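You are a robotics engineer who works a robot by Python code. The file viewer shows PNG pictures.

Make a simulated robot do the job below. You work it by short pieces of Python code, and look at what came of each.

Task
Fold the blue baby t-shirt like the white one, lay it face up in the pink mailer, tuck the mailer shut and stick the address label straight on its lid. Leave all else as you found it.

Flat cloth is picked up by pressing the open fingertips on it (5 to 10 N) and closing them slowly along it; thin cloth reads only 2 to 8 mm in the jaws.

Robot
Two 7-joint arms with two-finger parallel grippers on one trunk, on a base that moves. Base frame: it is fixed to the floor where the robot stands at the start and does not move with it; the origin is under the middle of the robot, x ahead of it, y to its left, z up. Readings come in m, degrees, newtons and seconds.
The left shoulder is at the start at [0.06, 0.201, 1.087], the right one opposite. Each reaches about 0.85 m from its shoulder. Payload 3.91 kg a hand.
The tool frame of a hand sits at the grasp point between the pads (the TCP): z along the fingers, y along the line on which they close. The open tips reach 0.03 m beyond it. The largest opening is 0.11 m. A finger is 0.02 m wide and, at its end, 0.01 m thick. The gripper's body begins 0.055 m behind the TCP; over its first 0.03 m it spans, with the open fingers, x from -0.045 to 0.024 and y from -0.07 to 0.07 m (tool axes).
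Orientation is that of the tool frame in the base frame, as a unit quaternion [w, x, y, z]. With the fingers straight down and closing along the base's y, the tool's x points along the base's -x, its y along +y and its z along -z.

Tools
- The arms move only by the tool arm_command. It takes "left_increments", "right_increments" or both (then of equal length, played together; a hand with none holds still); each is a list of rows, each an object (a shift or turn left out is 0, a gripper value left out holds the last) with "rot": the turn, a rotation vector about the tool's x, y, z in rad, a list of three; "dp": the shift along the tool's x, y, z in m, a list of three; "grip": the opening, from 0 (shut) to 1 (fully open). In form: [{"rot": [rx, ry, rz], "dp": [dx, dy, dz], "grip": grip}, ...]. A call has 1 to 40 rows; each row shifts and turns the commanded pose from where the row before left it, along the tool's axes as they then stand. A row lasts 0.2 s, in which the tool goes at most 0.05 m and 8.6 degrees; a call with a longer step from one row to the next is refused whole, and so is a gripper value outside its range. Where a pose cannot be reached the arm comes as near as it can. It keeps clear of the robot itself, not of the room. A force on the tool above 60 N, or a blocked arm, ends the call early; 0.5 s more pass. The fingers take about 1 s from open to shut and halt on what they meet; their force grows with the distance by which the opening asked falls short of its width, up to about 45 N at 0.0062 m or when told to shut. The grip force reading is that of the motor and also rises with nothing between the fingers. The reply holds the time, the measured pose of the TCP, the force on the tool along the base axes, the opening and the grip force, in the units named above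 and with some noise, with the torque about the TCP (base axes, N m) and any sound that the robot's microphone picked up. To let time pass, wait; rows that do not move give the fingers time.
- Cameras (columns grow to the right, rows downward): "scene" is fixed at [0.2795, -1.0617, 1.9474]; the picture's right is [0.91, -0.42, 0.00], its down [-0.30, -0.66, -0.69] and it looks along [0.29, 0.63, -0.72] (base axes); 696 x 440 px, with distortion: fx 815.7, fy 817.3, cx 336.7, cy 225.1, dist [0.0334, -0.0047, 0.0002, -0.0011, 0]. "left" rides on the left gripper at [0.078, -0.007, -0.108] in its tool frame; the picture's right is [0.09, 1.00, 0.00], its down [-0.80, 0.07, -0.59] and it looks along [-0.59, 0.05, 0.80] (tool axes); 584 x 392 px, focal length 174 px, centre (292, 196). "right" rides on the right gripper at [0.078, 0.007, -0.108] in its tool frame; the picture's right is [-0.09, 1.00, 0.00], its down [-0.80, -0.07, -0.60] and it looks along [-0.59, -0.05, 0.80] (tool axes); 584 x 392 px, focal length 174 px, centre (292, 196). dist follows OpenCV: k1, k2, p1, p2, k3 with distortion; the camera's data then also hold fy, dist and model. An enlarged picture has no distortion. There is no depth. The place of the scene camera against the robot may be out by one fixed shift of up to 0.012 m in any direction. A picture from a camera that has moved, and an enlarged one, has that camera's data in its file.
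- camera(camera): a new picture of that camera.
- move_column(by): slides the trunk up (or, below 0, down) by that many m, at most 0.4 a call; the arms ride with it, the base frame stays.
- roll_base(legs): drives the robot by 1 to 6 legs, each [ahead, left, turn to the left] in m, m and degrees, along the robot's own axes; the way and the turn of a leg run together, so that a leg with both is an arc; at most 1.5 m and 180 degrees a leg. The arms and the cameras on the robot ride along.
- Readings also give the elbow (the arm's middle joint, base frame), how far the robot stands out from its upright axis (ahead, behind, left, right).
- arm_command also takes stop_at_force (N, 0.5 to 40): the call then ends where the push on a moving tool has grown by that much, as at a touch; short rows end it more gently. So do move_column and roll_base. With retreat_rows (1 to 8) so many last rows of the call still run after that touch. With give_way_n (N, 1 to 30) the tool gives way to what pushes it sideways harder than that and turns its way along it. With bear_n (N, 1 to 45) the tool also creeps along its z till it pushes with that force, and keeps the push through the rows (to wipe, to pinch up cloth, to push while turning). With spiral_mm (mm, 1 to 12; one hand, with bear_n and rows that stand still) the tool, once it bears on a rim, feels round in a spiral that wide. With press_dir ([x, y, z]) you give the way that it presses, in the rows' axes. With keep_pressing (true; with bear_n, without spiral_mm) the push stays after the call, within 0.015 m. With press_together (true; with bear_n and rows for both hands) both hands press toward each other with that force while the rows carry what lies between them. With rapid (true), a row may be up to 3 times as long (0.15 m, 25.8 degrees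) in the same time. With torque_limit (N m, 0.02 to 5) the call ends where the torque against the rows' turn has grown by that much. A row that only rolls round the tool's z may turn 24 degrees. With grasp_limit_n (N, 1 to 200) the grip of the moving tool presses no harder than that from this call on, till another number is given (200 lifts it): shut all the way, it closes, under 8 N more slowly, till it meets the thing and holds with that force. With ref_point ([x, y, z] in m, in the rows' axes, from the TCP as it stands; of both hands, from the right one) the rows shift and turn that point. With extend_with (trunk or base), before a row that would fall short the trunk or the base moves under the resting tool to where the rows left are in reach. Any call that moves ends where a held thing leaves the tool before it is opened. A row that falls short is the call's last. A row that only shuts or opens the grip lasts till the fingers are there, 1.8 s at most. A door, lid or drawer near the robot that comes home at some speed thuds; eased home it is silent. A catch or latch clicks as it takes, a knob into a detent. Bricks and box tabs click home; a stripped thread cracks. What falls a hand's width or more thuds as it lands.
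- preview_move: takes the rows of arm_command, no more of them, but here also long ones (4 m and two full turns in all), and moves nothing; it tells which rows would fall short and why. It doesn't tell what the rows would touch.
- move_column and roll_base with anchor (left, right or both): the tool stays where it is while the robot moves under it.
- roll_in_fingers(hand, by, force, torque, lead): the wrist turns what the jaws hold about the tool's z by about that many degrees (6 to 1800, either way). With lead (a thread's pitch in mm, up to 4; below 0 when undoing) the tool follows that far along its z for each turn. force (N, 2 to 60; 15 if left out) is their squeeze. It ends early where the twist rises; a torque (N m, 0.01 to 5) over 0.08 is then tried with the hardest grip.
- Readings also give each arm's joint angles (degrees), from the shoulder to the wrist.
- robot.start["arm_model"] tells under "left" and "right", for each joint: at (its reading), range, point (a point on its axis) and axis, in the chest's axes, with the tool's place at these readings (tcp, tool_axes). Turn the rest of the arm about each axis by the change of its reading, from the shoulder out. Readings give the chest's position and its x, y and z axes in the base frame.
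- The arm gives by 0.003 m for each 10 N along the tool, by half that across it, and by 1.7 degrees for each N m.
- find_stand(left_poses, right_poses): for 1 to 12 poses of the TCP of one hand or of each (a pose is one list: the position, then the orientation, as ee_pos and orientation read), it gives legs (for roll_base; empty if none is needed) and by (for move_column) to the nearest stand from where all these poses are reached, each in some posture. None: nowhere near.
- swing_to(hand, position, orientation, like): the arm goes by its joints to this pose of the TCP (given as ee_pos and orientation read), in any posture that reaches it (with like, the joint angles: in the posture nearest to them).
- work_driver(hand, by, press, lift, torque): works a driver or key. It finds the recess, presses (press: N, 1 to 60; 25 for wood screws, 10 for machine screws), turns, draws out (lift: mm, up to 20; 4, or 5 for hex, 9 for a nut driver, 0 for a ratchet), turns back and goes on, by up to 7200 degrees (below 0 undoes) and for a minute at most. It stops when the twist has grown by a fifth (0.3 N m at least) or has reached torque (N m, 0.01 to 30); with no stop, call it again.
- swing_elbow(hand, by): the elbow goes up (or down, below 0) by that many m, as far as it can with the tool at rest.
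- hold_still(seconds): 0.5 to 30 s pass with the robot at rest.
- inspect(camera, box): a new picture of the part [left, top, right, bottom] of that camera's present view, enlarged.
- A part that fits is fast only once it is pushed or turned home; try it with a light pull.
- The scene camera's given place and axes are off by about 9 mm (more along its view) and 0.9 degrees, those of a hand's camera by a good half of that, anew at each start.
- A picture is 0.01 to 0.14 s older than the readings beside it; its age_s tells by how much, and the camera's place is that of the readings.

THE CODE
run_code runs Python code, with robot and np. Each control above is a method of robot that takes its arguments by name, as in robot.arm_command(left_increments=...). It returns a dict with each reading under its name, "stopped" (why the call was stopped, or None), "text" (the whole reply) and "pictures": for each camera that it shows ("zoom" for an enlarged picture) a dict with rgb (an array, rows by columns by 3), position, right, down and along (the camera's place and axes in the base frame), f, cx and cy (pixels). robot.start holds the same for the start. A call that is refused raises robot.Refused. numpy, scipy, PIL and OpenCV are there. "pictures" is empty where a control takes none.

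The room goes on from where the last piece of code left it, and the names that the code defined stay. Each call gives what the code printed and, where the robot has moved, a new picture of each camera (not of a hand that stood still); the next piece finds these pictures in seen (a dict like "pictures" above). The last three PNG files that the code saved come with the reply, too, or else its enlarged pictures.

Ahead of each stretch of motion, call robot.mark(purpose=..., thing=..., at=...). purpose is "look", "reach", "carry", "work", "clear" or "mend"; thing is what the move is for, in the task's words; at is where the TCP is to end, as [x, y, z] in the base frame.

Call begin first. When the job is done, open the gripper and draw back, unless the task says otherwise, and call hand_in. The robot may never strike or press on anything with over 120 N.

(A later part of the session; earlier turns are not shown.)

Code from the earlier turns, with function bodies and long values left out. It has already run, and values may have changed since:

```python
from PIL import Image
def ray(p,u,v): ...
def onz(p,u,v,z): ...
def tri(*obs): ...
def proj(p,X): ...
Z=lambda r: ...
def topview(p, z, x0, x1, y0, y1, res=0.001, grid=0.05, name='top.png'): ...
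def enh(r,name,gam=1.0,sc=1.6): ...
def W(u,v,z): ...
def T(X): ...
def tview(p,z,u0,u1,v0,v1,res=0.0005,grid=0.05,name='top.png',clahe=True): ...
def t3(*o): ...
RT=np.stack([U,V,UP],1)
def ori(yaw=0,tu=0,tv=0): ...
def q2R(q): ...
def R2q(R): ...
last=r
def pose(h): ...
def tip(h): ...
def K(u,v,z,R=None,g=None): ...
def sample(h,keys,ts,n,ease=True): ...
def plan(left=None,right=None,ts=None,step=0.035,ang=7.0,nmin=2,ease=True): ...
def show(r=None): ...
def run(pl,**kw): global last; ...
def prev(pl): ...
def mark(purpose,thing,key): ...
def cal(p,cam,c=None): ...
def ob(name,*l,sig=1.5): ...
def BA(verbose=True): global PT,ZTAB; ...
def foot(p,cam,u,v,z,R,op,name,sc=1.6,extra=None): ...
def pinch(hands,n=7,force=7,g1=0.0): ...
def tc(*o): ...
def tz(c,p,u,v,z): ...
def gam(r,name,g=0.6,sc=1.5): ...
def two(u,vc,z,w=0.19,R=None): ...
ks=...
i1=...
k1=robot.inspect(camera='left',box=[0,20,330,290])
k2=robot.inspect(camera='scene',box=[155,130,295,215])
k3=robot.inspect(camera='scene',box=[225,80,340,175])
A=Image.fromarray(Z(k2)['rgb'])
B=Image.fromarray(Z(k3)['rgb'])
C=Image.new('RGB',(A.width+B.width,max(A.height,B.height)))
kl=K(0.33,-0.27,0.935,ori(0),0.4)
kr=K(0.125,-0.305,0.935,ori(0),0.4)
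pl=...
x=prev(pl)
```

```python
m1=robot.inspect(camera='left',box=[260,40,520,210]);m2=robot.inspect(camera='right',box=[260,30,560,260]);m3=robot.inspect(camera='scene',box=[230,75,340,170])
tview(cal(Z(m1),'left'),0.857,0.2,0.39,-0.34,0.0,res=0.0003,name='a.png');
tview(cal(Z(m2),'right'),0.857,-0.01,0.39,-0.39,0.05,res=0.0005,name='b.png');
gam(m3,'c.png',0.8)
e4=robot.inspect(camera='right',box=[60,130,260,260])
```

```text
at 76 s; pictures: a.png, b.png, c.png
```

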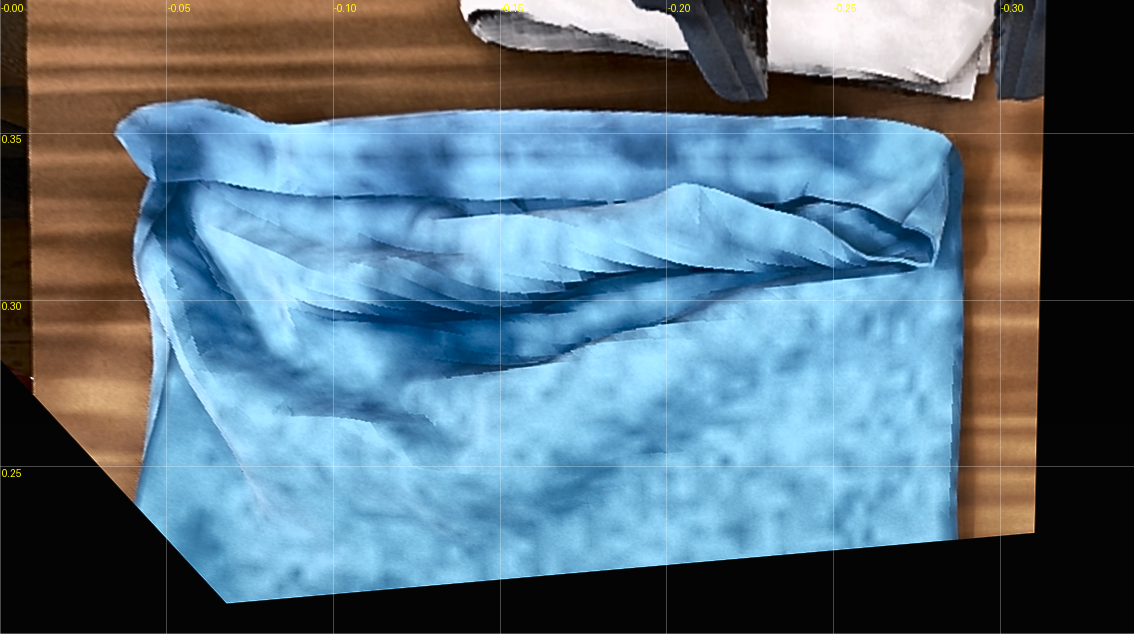

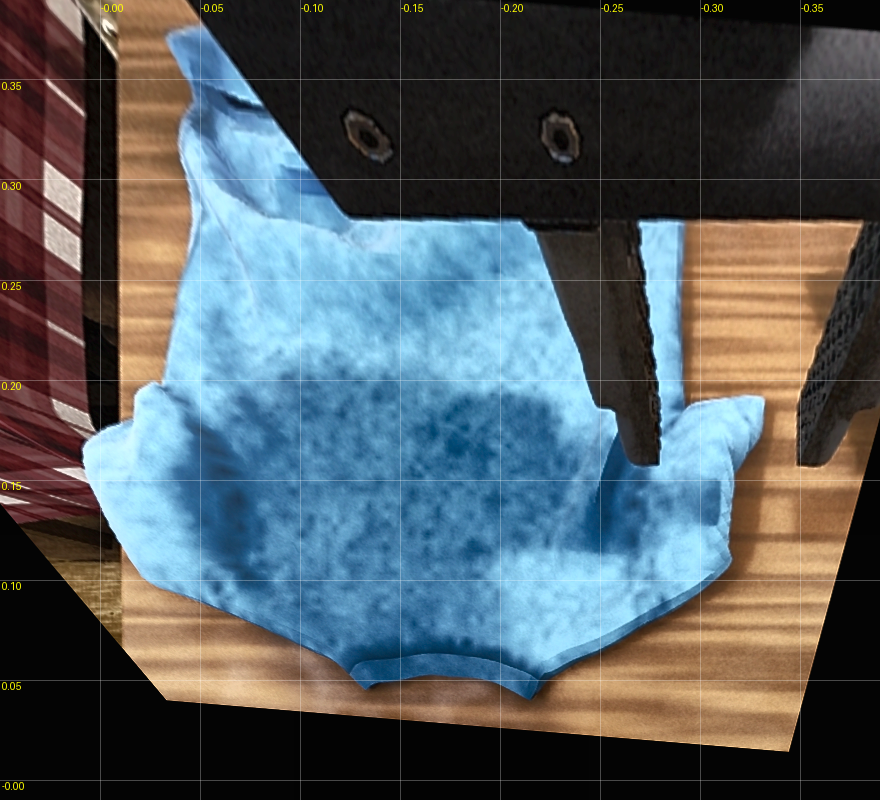

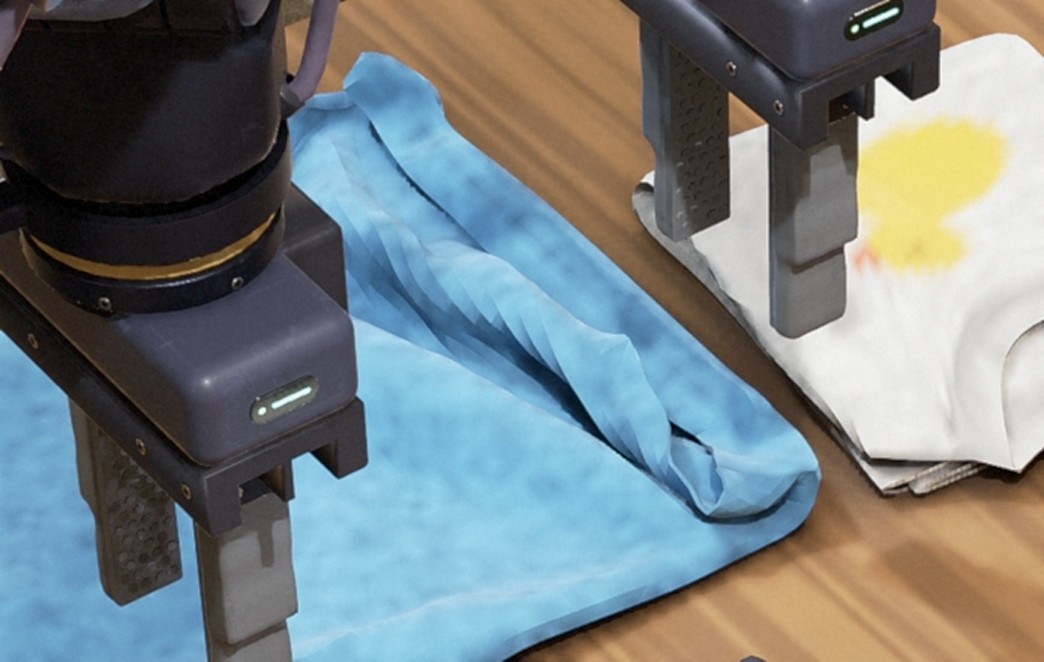

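```python
kl=K(0.275,-0.212,0.8585,ori(0),1.0);kr=K(0.077,-0.172,0.858,ori(0),1.0)
mark('reach','blue baby t-shirt',kl)
pl=plan(left=[K(0.28,-0.218,0.89,None,1.0),kl],right=[K(0.08,-0.19,0.895,None,1.0),kr],step=0.028);prev(pl);run(pl);
```

```text
8 rows: every row is in reach
t 78.8 stopped None
  left tip [ 0.275  -0.2122  0.8586] z [ 0.0018 -0.0022 -1.    ] y [ 0.0035  1.     -0.0022] F [ 0.315   0.0283 -0.2   ] open 0.11 gf 0.1 q [-25.7, 63.2, -8.8, 70.7, -13.4, 54.4, 29.5]
  right tip [ 0.0775 -0.1706  0.8588] z [ 0.004  -0.0005 -1.    ] y [ 0.0015  1.     -0.0005] F [-0.2689  0.1663  0.1   ] open 0.1097 gf 0.1 q [-27.5, 52.3, 14.1, 107.4, -42.4, 42.5, 74.7]
   ["left joints allow a turn about the tool's z of: [220.0, -140.0]", "right joints allow a turn about the tool's z of: [180.0, -260.0]"]
at 79 s; pictures: scene, right, left
```

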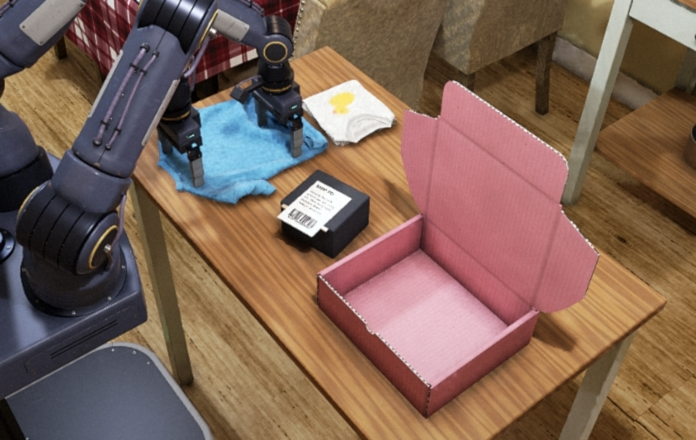

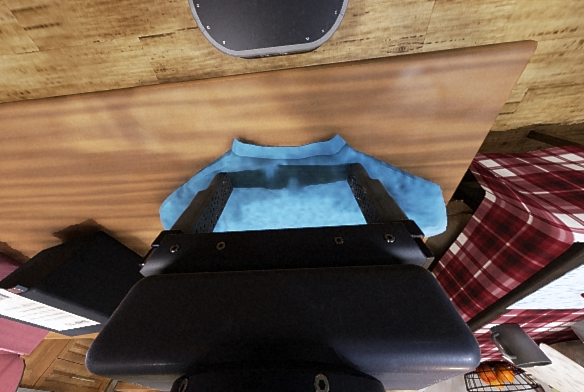

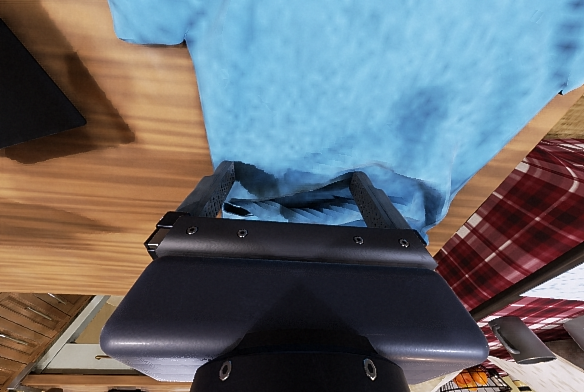

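```python
kl=K(0.343,-0.214,0.8572);kr=K(0.036,-0.171,0.8545)
mark('work','blue baby t-shirt',kl)
pl=plan(left=[K(0.275,-0.212,0.8572),K(0.295,-0.2125,0.8572),kl],right=[K(0.077,-0.171,0.8545),kr,kr],ts=[2,7,12],nmin=13,ease=False);run(pl);
m3=robot.inspect(camera='scene',box=[200,75,350,190]);gam(m3,'a.png',0.8)
```

```text
t 82.0 stopped None
  left tip [ 0.3433 -0.2138  0.8575] z [-0.0002 -0.002  -1.    ] y [ 0.0035  1.     -0.002 ] F [ 0.0513 -0.2176 -0.2   ] open 0.11 gf 0.0 q [-21.5, 73.4, -7.8, 47.5, -12.5, 66.2, 24.4]
  right tip [ 0.0354 -0.1709  0.8544] z [ 0.004  -0.0005 -1.    ] y [ 0.0015  1.     -0.0005] F [ 0.   0.  -0.3] open 0.1097 gf 0.1 q [-32.3, 50.9, 12.7, 114.2, -43.3, 37.9, 81.3]
   ["left joints allow a turn about the tool's z of: [210.0, -150.0]", "right joints allow a turn about the tool's z of: [180.0, -270.0]"]
at 82 s; pictures: scene, right, left, a.png
```

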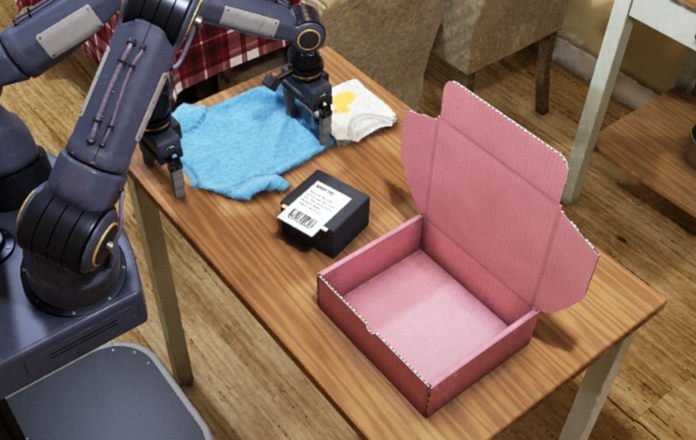

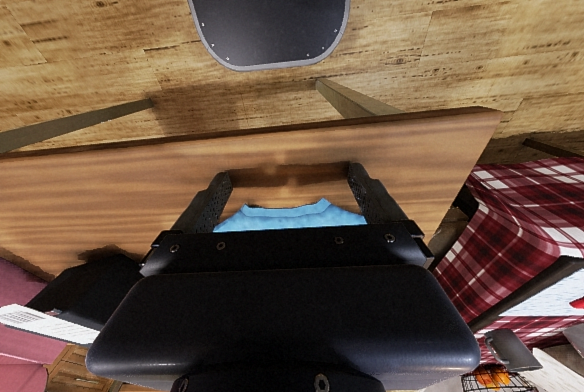

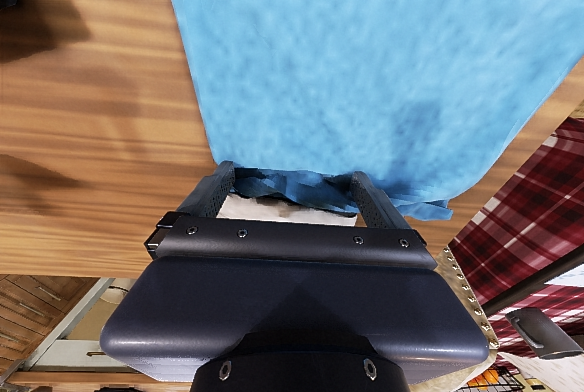

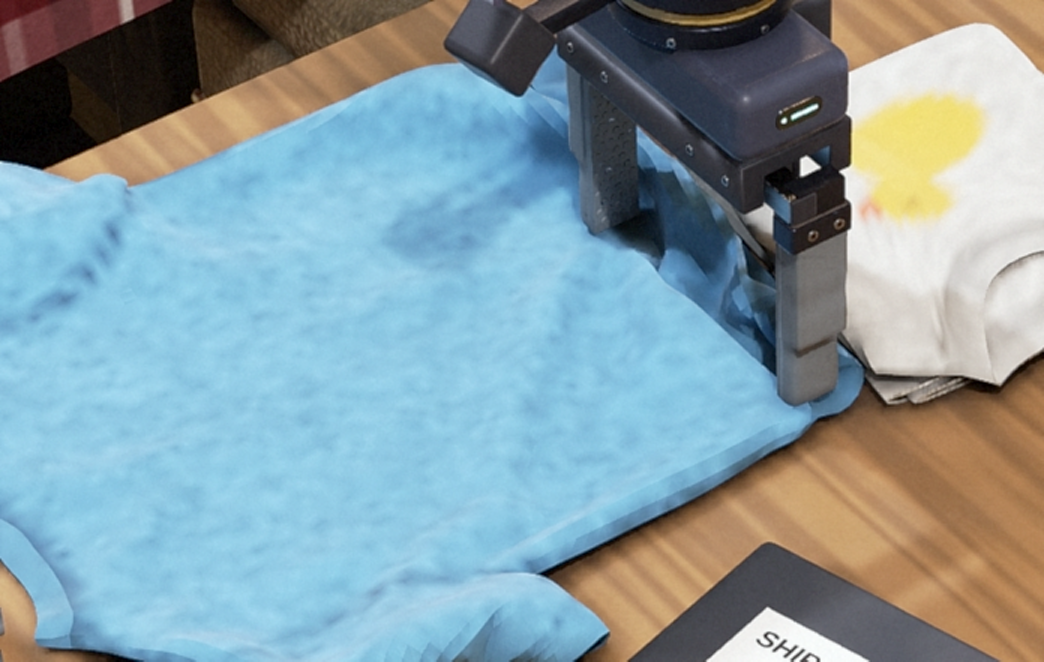

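```python
print([tz('right',seen['right'],u,v,0.855) for u,v in [(246,205),(324,199),(215,228),(362,217)]])
kr=K(0.103,-0.172,0.856,ori(0),1.0)
mark('mend','blue baby t-shirt',kr)
run(plan(right=[K(0.05,-0.171,0.872),K(0.092,-0.172,0.872),kr],step=0.02))
def bear_move(h,dv,force,n=6,pre=1):
    p,R=pose(h);d=R.T@(RT@np.array(dv,float))/n;d[2]=0
    return run({h+'_increments':[{}]*pre+[{'dp':d.tolist()}]*n},bear_n=force)
mark('work','blue baby t-shirt',K(0.043,-0.172,0.853))
bear_move('right',[-0.06,0,0],5,n=7)
m3=robot.inspect(camera='scene',box=[200,75,350,190]);gam(m3,'a.png',0.8)
```

```text
[array([ 0.0671, -0.2209,  0.855 ]), array([ 0.0658, -0.1395,  0.855 ]), array([ 0.0986, -0.2656,  0.855 ]), array([ 0.0947, -0.0968,  0.855 ])]
t 83.7 stopped None
  left tip [ 0.3435 -0.2137  0.8573] z [-0.0002 -0.002  -1.    ] y [ 0.0035  1.     -0.002 ] F [-0.046  -0.1946 -0.2   ] open 0.11 gf 0.0 q [-21.6, 73.3, -7.8, 47.6, -12.5, 66.1, 24.4]
  right tip [ 0.1036 -0.1721  0.8557] z [-0.004   0.0005 -1.    ] y [0.0015 1.     0.0005] F [0.1203 0.0743 0.1   ] open 0.1097 gf 0.0 q [-24.8, 54.0, 14.6, 102.9, -41.9, 44.8, 70.5]
   ["right joints allow a turn about the tool's z of: [180.0, -260.0]"]
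t 85.8 stopped None
  left tip [ 0.3434 -0.2136  0.8573] z [-0.0002 -0.002  -1.    ] y [ 0.0035  1.     -0.002 ] F [ 0.0973 -0.023  -0.1   ] open 0.11 gf 0.1 q [-21.6, 73.4, -7.8, 47.5, -12.5, 66.2, 24.4]
  right tip [ 0.0439 -0.1722  0.8525] z [ 0.002  -0.0002 -1.    ] y [-0.0005  1.     -0.0002] F [1.7411 0.4105 3.9   ] open 0.1097 gf 0.1 q [-31.1, 51.3, 12.7, 113.0, -43.2, 38.4, 79.8]
   ["right joints allow a turn about the tool's z of: [180.0, -270.0]"]
at 86 s; pictures: scene, right, a.png
```

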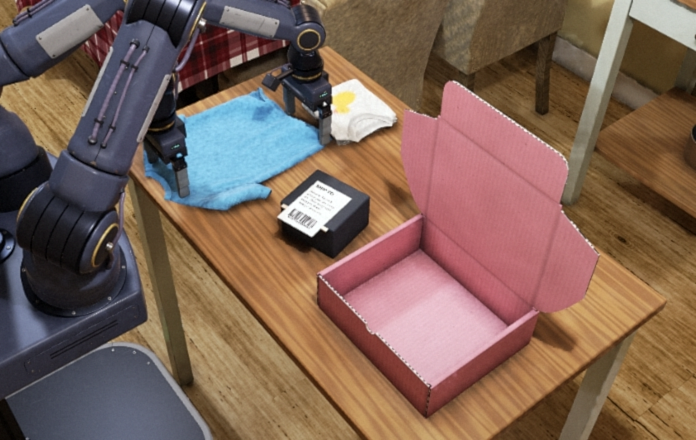

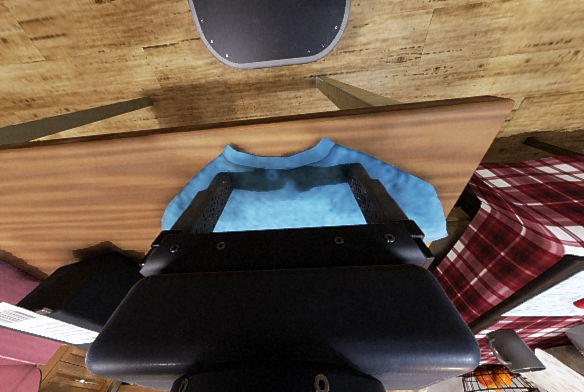

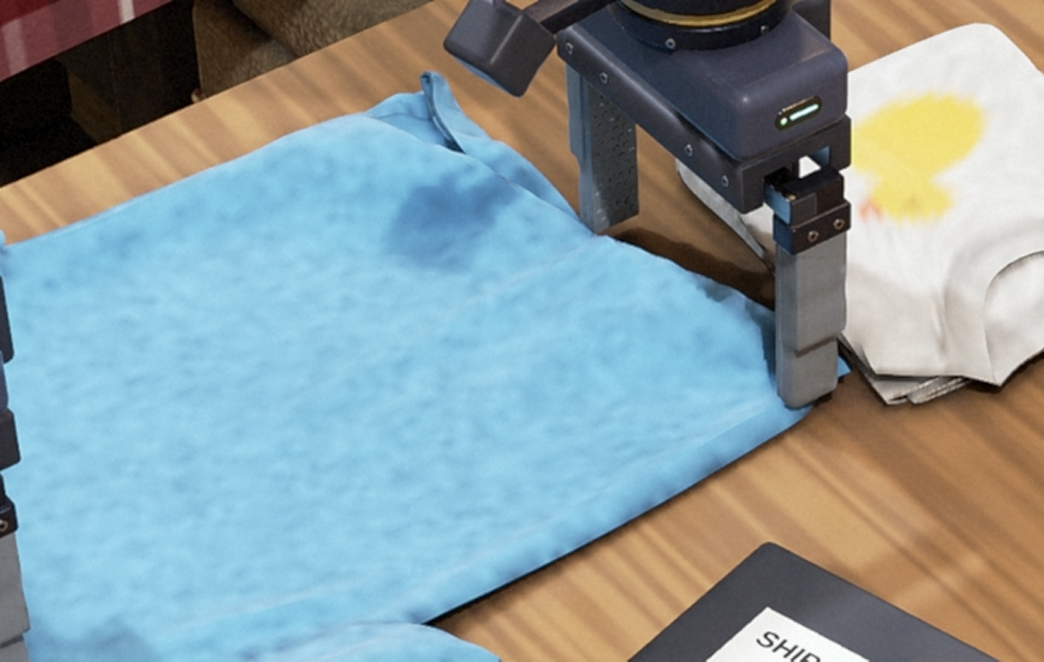

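```python
kl=K(0.28,-0.10,0.885,ori(0),0.5)
mark('reach','blue baby t-shirt',kl)
run(plan(left=[K(0.335,-0.20,0.885,None,0.95),kl],step=0.03))
m1=robot.inspect(camera='left',box=[60,60,400,260]);m3=robot.inspect(camera='scene',box=[200,75,350,190]);gam(m3,'a.png',0.8);enh(m1,'b.png')
tview(cal(Z(m3),'scene'),0.855,0.2,0.39,-0.34,0.0,res=0.0003,name='c.png');
```

```text
t 87.6 stopped None
  left tip [ 0.2797 -0.1001  0.8855] z [ 0.0042  0.0015 -1.    ] y [-0.0044  1.      0.0015] F [ 0.2459 -0.2637 -0.2   ] open 0.0546 gf 0.0 q [-16.6, 53.0, -10.2, 78.0, -14.7, 53.8, 19.5]
  right tip [ 0.0437 -0.1722  0.8525] z [ 0.  0. -1.] y [-0.0005  1.      0.    ] F [0.9679 0.1822 4.3   ] open 0.1097 gf 0.1 q [-31.0, 51.3, 12.8, 113.0, -43.2, 38.5, 79.7]
   ["left joints allow a turn about the tool's z of: [220.0, -190.0]"]
at 88 s; pictures: scene, left, a.png, b.png, c.png
```

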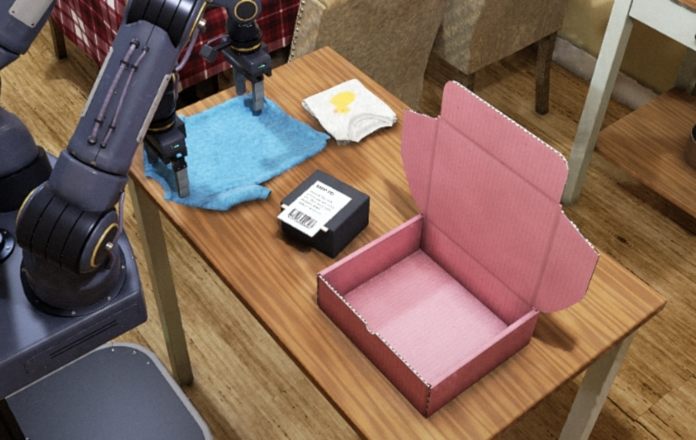

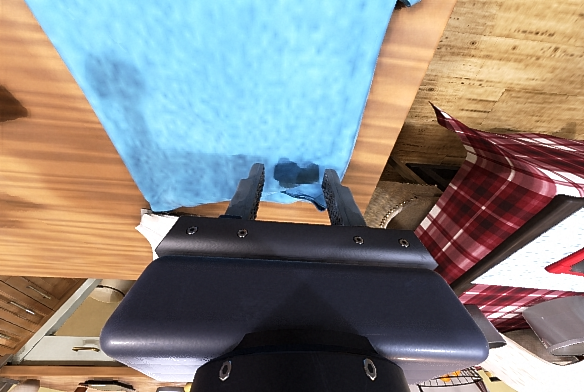

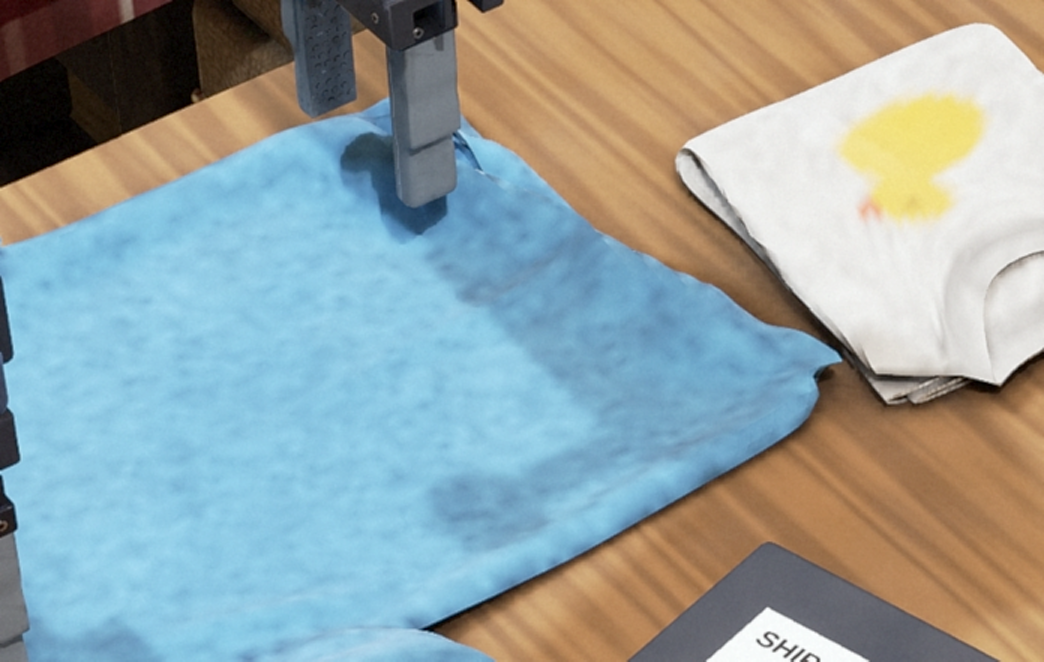

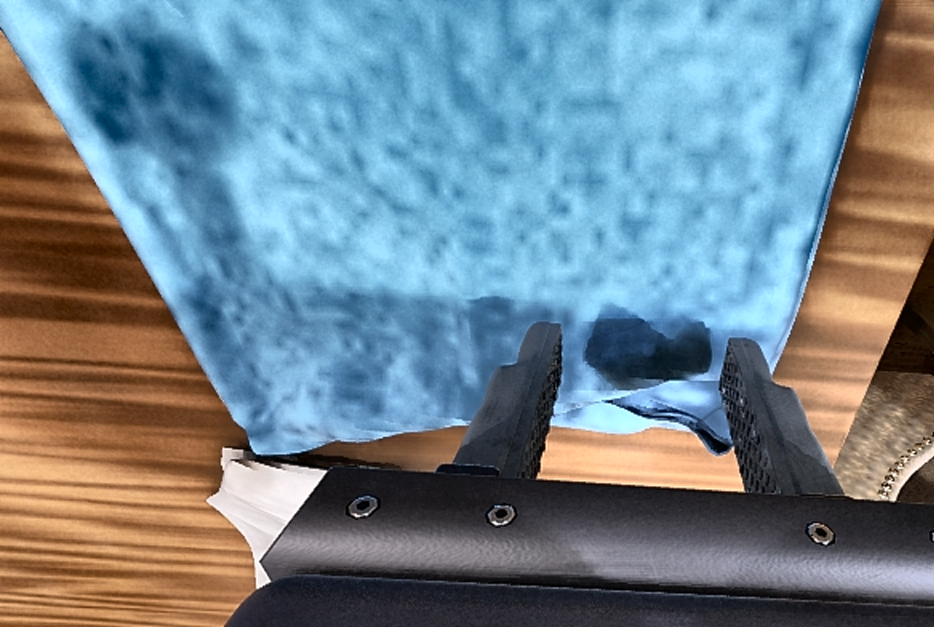

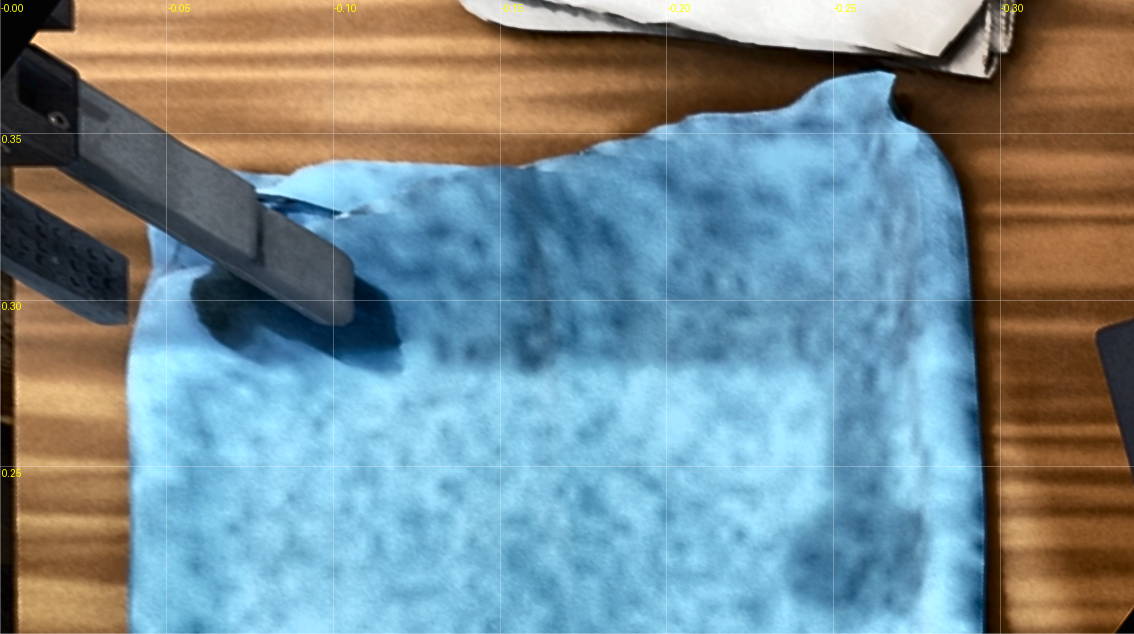

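```python
kl=K(0.372,-0.088,0.8565,ori(0),0.42)
mark('work','blue baby t-shirt',kl)
run(plan(left=[K(0.285,-0.088,0.8562,None,0.42),K(0.365,-0.088,0.8562)],ts=[1,3.5],step=0.014))
kl=K(0.335,-0.27,0.92,ori(0),0.3);kr=K(0.09,-0.30,0.92,ori(0),0.35)
pl=plan(left=[K(0.365,-0.10,0.89,None,0.4),kl],right=[K(0.045,-0.175,0.885,None,1.0),kr],step=0.03)
mark('reach','blue baby t-shirt',kl);prev(pl);run(pl)
m1=robot.inspect(camera='left',box=[250,0,584,230]);m2=robot.inspect(camera='right',box=[250,40,584,270]);m3=robot.inspect(camera='scene',box=[130,70,350,225])
tview(cal(Z(m1),'left'),0.854,0.15,0.40,-0.34,0.0,res=0.0003,name='a.png');
tview(cal(Z(m2),'right'),0.854,-0.02,0.28,-0.37,0.05,res=0.0004,name='b.png');
tview(cal(Z(m3),'scene'),0.854,-0.02,0.40,-0.37,0.05,res=0.0005,name='c.png');
```

```text
t 90.4 stopped None
  left tip [ 0.3643 -0.0885  0.8558] z [-0.0018  0.0022 -1.    ] y [-0.0044  1.      0.0022] F [ 0.1716 -0.1433 -0.3   ] open 0.0465 gf 0.1 q [-10.5, 68.0, -8.7, 50.7, -13.3, 64.7, 13.3]
  right tip [ 0.0437 -0.1722  0.8525] z [ 0.  0. -1.] y [-0.0005  1.      0.    ] F [1.1625 0.1362 4.1   ] open 0.1097 gf 0.0 q [-31.1, 51.3, 12.8, 113.0, -43.2, 38.4, 79.7]
   ["left joints allow a turn about the tool's z of: [200.0, -180.0]"]
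10 rows: every row is in reach
t 92.9 stopped None
  left tip [ 0.3345 -0.2706  0.9201] z [ 0.0005  0.004  -1.    ] y [-0.0044  1.      0.004 ] F [ 0.4123  0.0053 -0.3   ] open 0.0335 gf 0.1 q [-27.9, 73.4, -7.5, 39.4, -11.4, 76.3, 29.0]
  right tip [ 0.0887 -0.3011  0.9178] z [ 0.0002  0.002  -1.    ] y [-0.0005  1.      0.002 ] F [-0.2459  0.2637  0.1   ] open 0.0384 gf 0.0 q [-10.1, 32.0, 16.5, 118.1, -38.2, 46.7, 55.3]
   ["left joints allow a turn about the tool's z of: [210.0, -150.0]", "right joints allow a turn about the tool's z of: [200.0, -250.0]"]
at 93 s; pictures: scene, right, left, a.png, b.png, c.png
```

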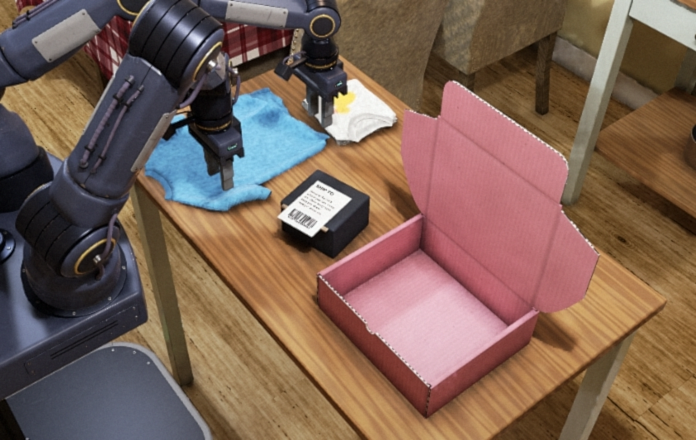

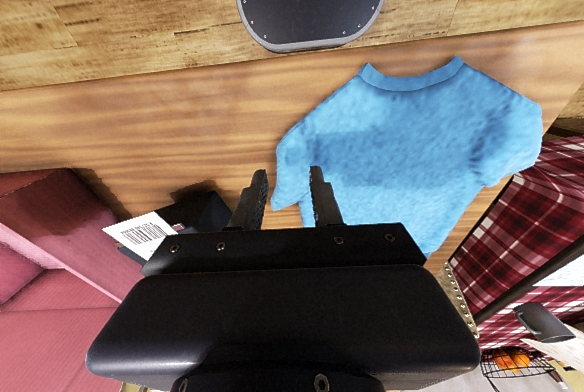

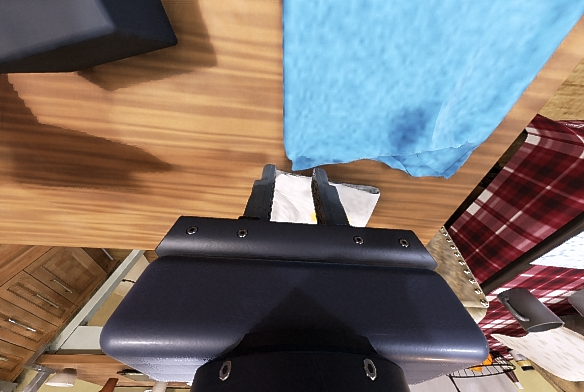

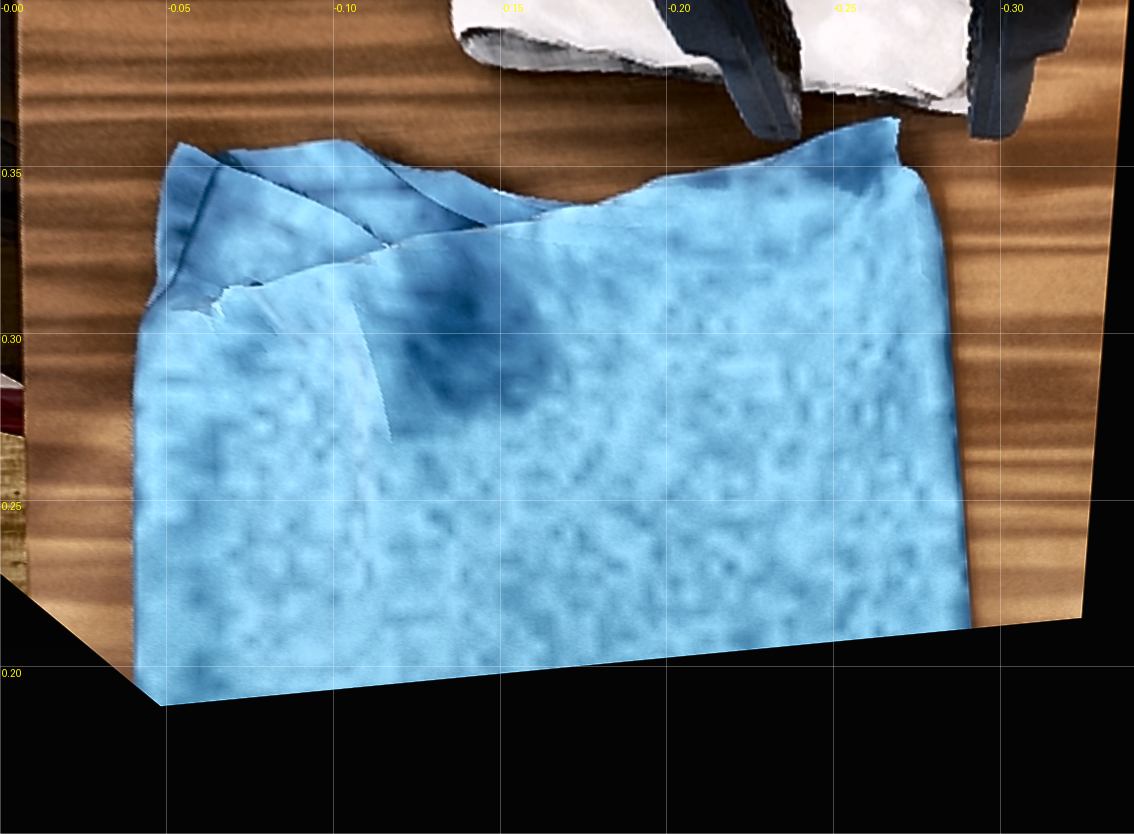

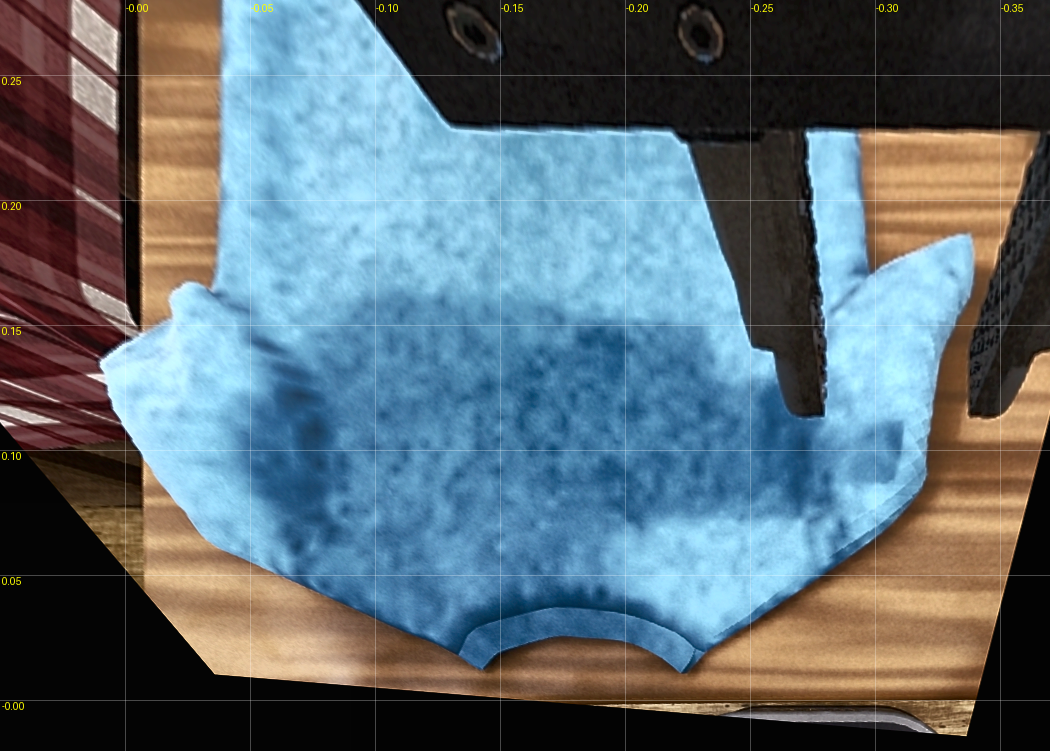

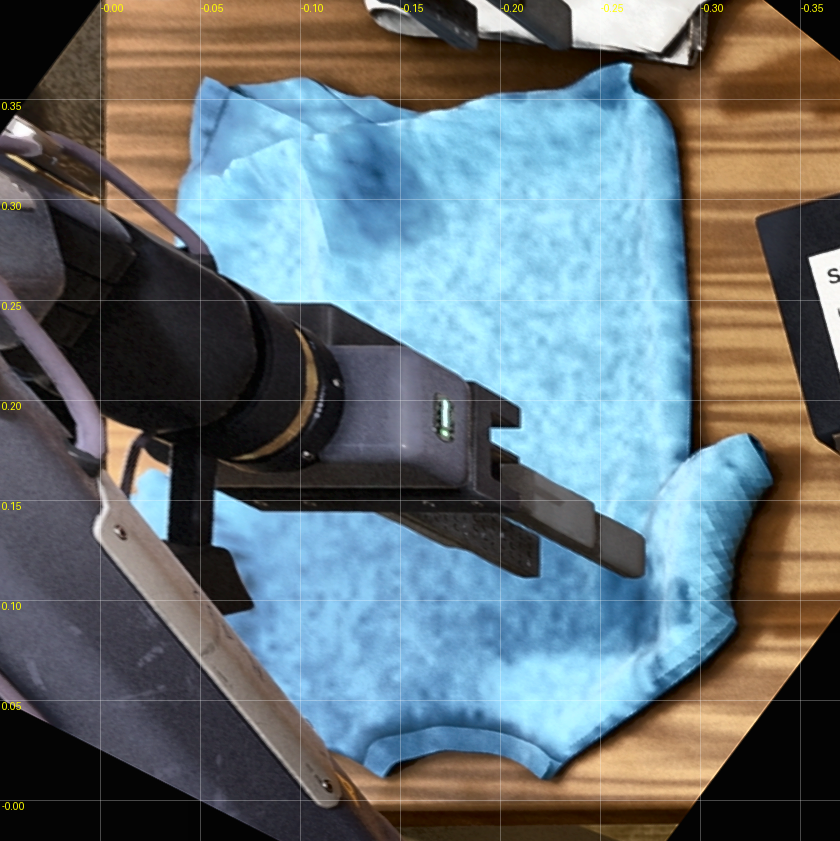

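```python
gl=K(0.330,-0.266,0.857,ori(0),0.23);gr=K(0.118,-0.303,0.858,ori(0),0.28)
fl=[K(0.330,-0.247,0.872,ori(0,0,-8)),K(0.330,-0.228,0.876,ori(0,0,-22)),K(0.329,-0.212,0.868,ori(0,0,-35))]
fr=[K(0.118,-0.278,0.882,ori(0,0,-5)),K(0.117,-0.245,0.890,ori(0,0,-15)),K(0.115,-0.212,0.872,ori(0,0,-28))]
x=prev(plan(left=[gl]+fl+[K(0.33,-0.17,0.875)],right=[gr]+fr+[K(0.115,-0.17,0.88)]))
foot(Z(m1),'left',0.33,-0.266,0.853,ori(0),0.025,'a.png');foot(Z(m2),'right',0.118,-0.303,0.855,ori(0),0.03,'b.png')
```

```text
11 rows: every row is in reach
at 93 s; pictures: scene, a.png, b.png
```

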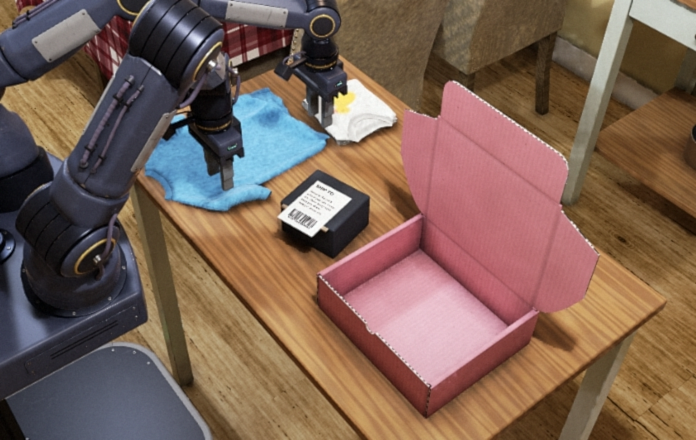

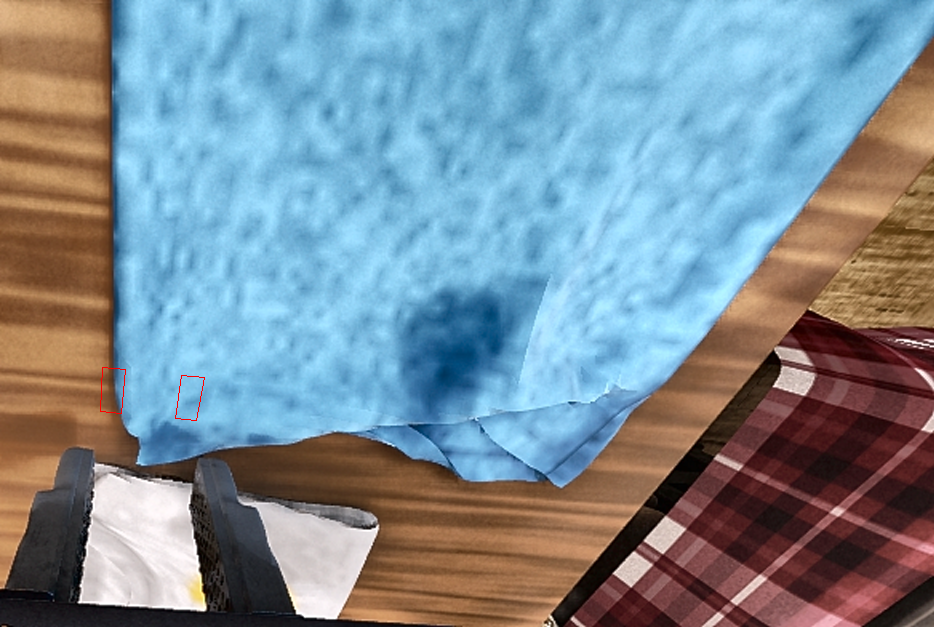

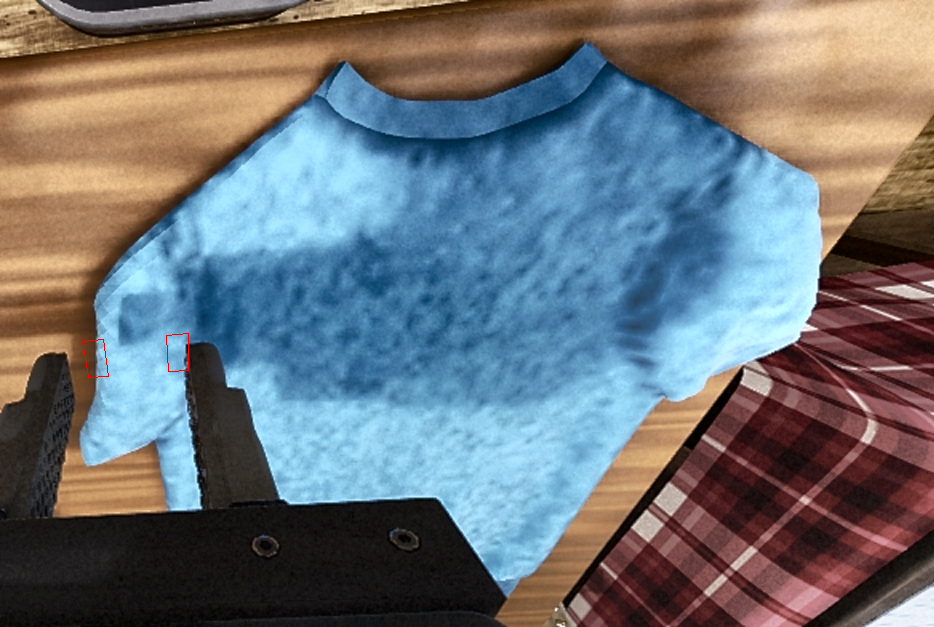

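```python
def pinch2(hs,n=5,force=7):
    """hs: hand -> +1 keeps the +y finger still, -1 the -y finger, 0 none"""
    pl={}
    for h,sg in hs.items():
        op=last[h+'_opening'];g0=op/0.11
        pl[h+'_increments']=[{}]+[{'grip':float(g),'dp':[0,sg*(op-0.003)/2/n,0]} for g in np.linspace(g0,0,n+1)[1:]]+[{}]
    return run(pl,bear_n=force)
gl=K(0.330,-0.266,0.8555,ori(0),0.25);gr=K(0.118,-0.303,0.856,ori(0),0.29)
mark('reach','blue baby t-shirt',gl)
run(plan(left=[gl],right=[gr],step=0.022))
pinch2({'left':1,'right':1});
```

```text
t 94.2 stopped None
  left tip [ 0.3309 -0.2656  0.8548] z [ 0.0057 -0.0027 -1.    ] y [ 0.0057  1.     -0.0027] F [ 0.3203 -0.384   0.4   ] open 0.0276 gf 0.0 q [-26.1, 76.6, -7.7, 44.7, -11.8, 67.1, 28.7]
  right tip [ 0.1181 -0.3024  0.8551] z [-0.0057  0.0027 -1.    ] y [0.0015 1.     0.0027] F [-0.069 -0.292  0.1  ] open 0.0322 gf 0.0 q [-9.4, 43.1, 10.9, 113.6, -44.1, 39.5, 56.4]
   ["left joints allow a turn about the tool's z of: [210.0, -160.0]", "right joints allow a turn about the tool's z of: [200.0, -250.0]"]
t 96.2 stopped None
  left tip [ 0.3309 -0.2546  0.8532] z [ 0.0097 -0.0032 -0.9999] y [ 0.0058  1.     -0.0031] F [ 0.7484 -1.6155  5.7   ] open 0.0023 gf 16.8 q [-25.3, 75.4, -7.9, 47.0, -11.9, 65.5, 28.0]
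  right tip [ 0.1186 -0.2889  0.8529] z [-0.0018  0.0022 -1.    ] y [-0.0005  1.      0.0022] F [-0.5521 -2.3356  7.8   ] open 0.0046 gf 8.8 q [-11.4, 44.6, 10.7, 112.6, -44.2, 39.4, 58.2]
   ["left joints allow a turn about the tool's z of: [210.0, -160.0]", "right joints allow a turn about the tool's z of: [200.0, -250.0]"]
at 96 s; pictures: scene, right, left
```

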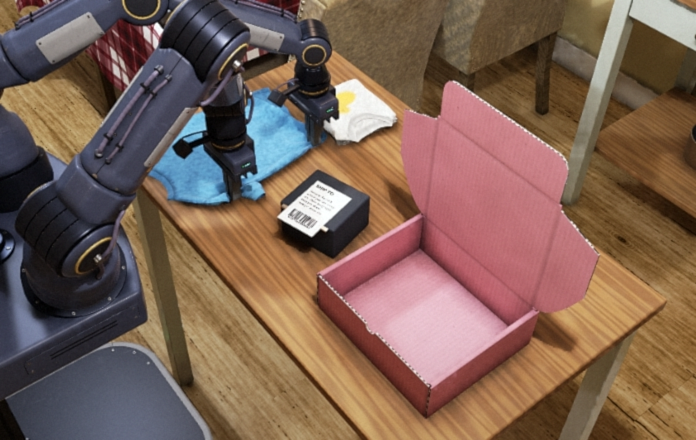

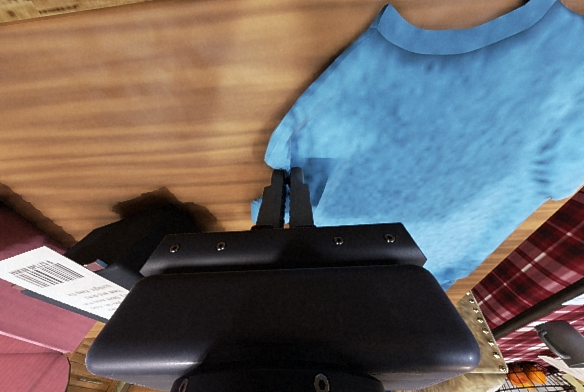

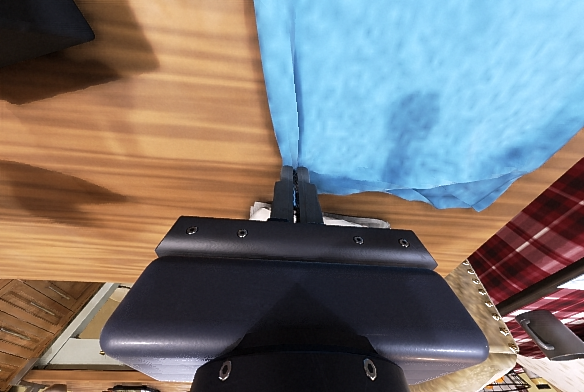

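```python
fl=[K(0.331,-0.245,0.874,ori(0,0,-8)),K(0.331,-0.224,0.881,ori(0,0,-22)),K(0.330,-0.204,0.869,ori(0,0,-35))]
fr=[K(0.118,-0.278,0.884,ori(0,0,-5)),K(0.116,-0.243,0.893,ori(0,0,-15)),K(0.113,-0.208,0.873,ori(0,0,-28))]
pl=plan(left=fl,right=fr,step=0.018,ang=4.5)
for h in pl: pl[h]=[{}]+pl[h]
mark('work','blue baby t-shirt',fl[-1]);run(pl)
m3=robot.inspect(camera='scene',box=[140,80,340,225]);gam(m3,'a.png',0.8)
tview(cal(Z(m3),'scene'),0.856,-0.02,0.40,-0.37,0.05,res=0.0005,name='c.png');
```

```text
t 99.5 stopped None
  left tip [ 0.3298 -0.2014  0.8655] z [-0.0045 -0.5685 -0.8227] y [-0.0024  0.8227 -0.5685] F [ 1.189  -1.9252  0.1   ] open 0.0023 gf 16.3 q [2.1, 64.6, 12.4, 63.8, 4.4, 51.6, 0.5]
  right tip [ 0.1136 -0.2072  0.8706] z [ 0.0009 -0.473  -0.8811] y [ 0.0028  0.8811 -0.473 ] F [ 0.0283 -0.315  -0.3   ] open 0.0043 gf 6.9 q [-37.4, 62.6, 6.8, 89.5, -41.8, 72.2, 72.1]
   ["left joints allow a turn about the tool's z of: [200.0, -190.0]", "right joints allow a turn about the tool's z of: [160.0, -260.0]"]
at 100 s; pictures: scene, right, left, a.png, c.png
```

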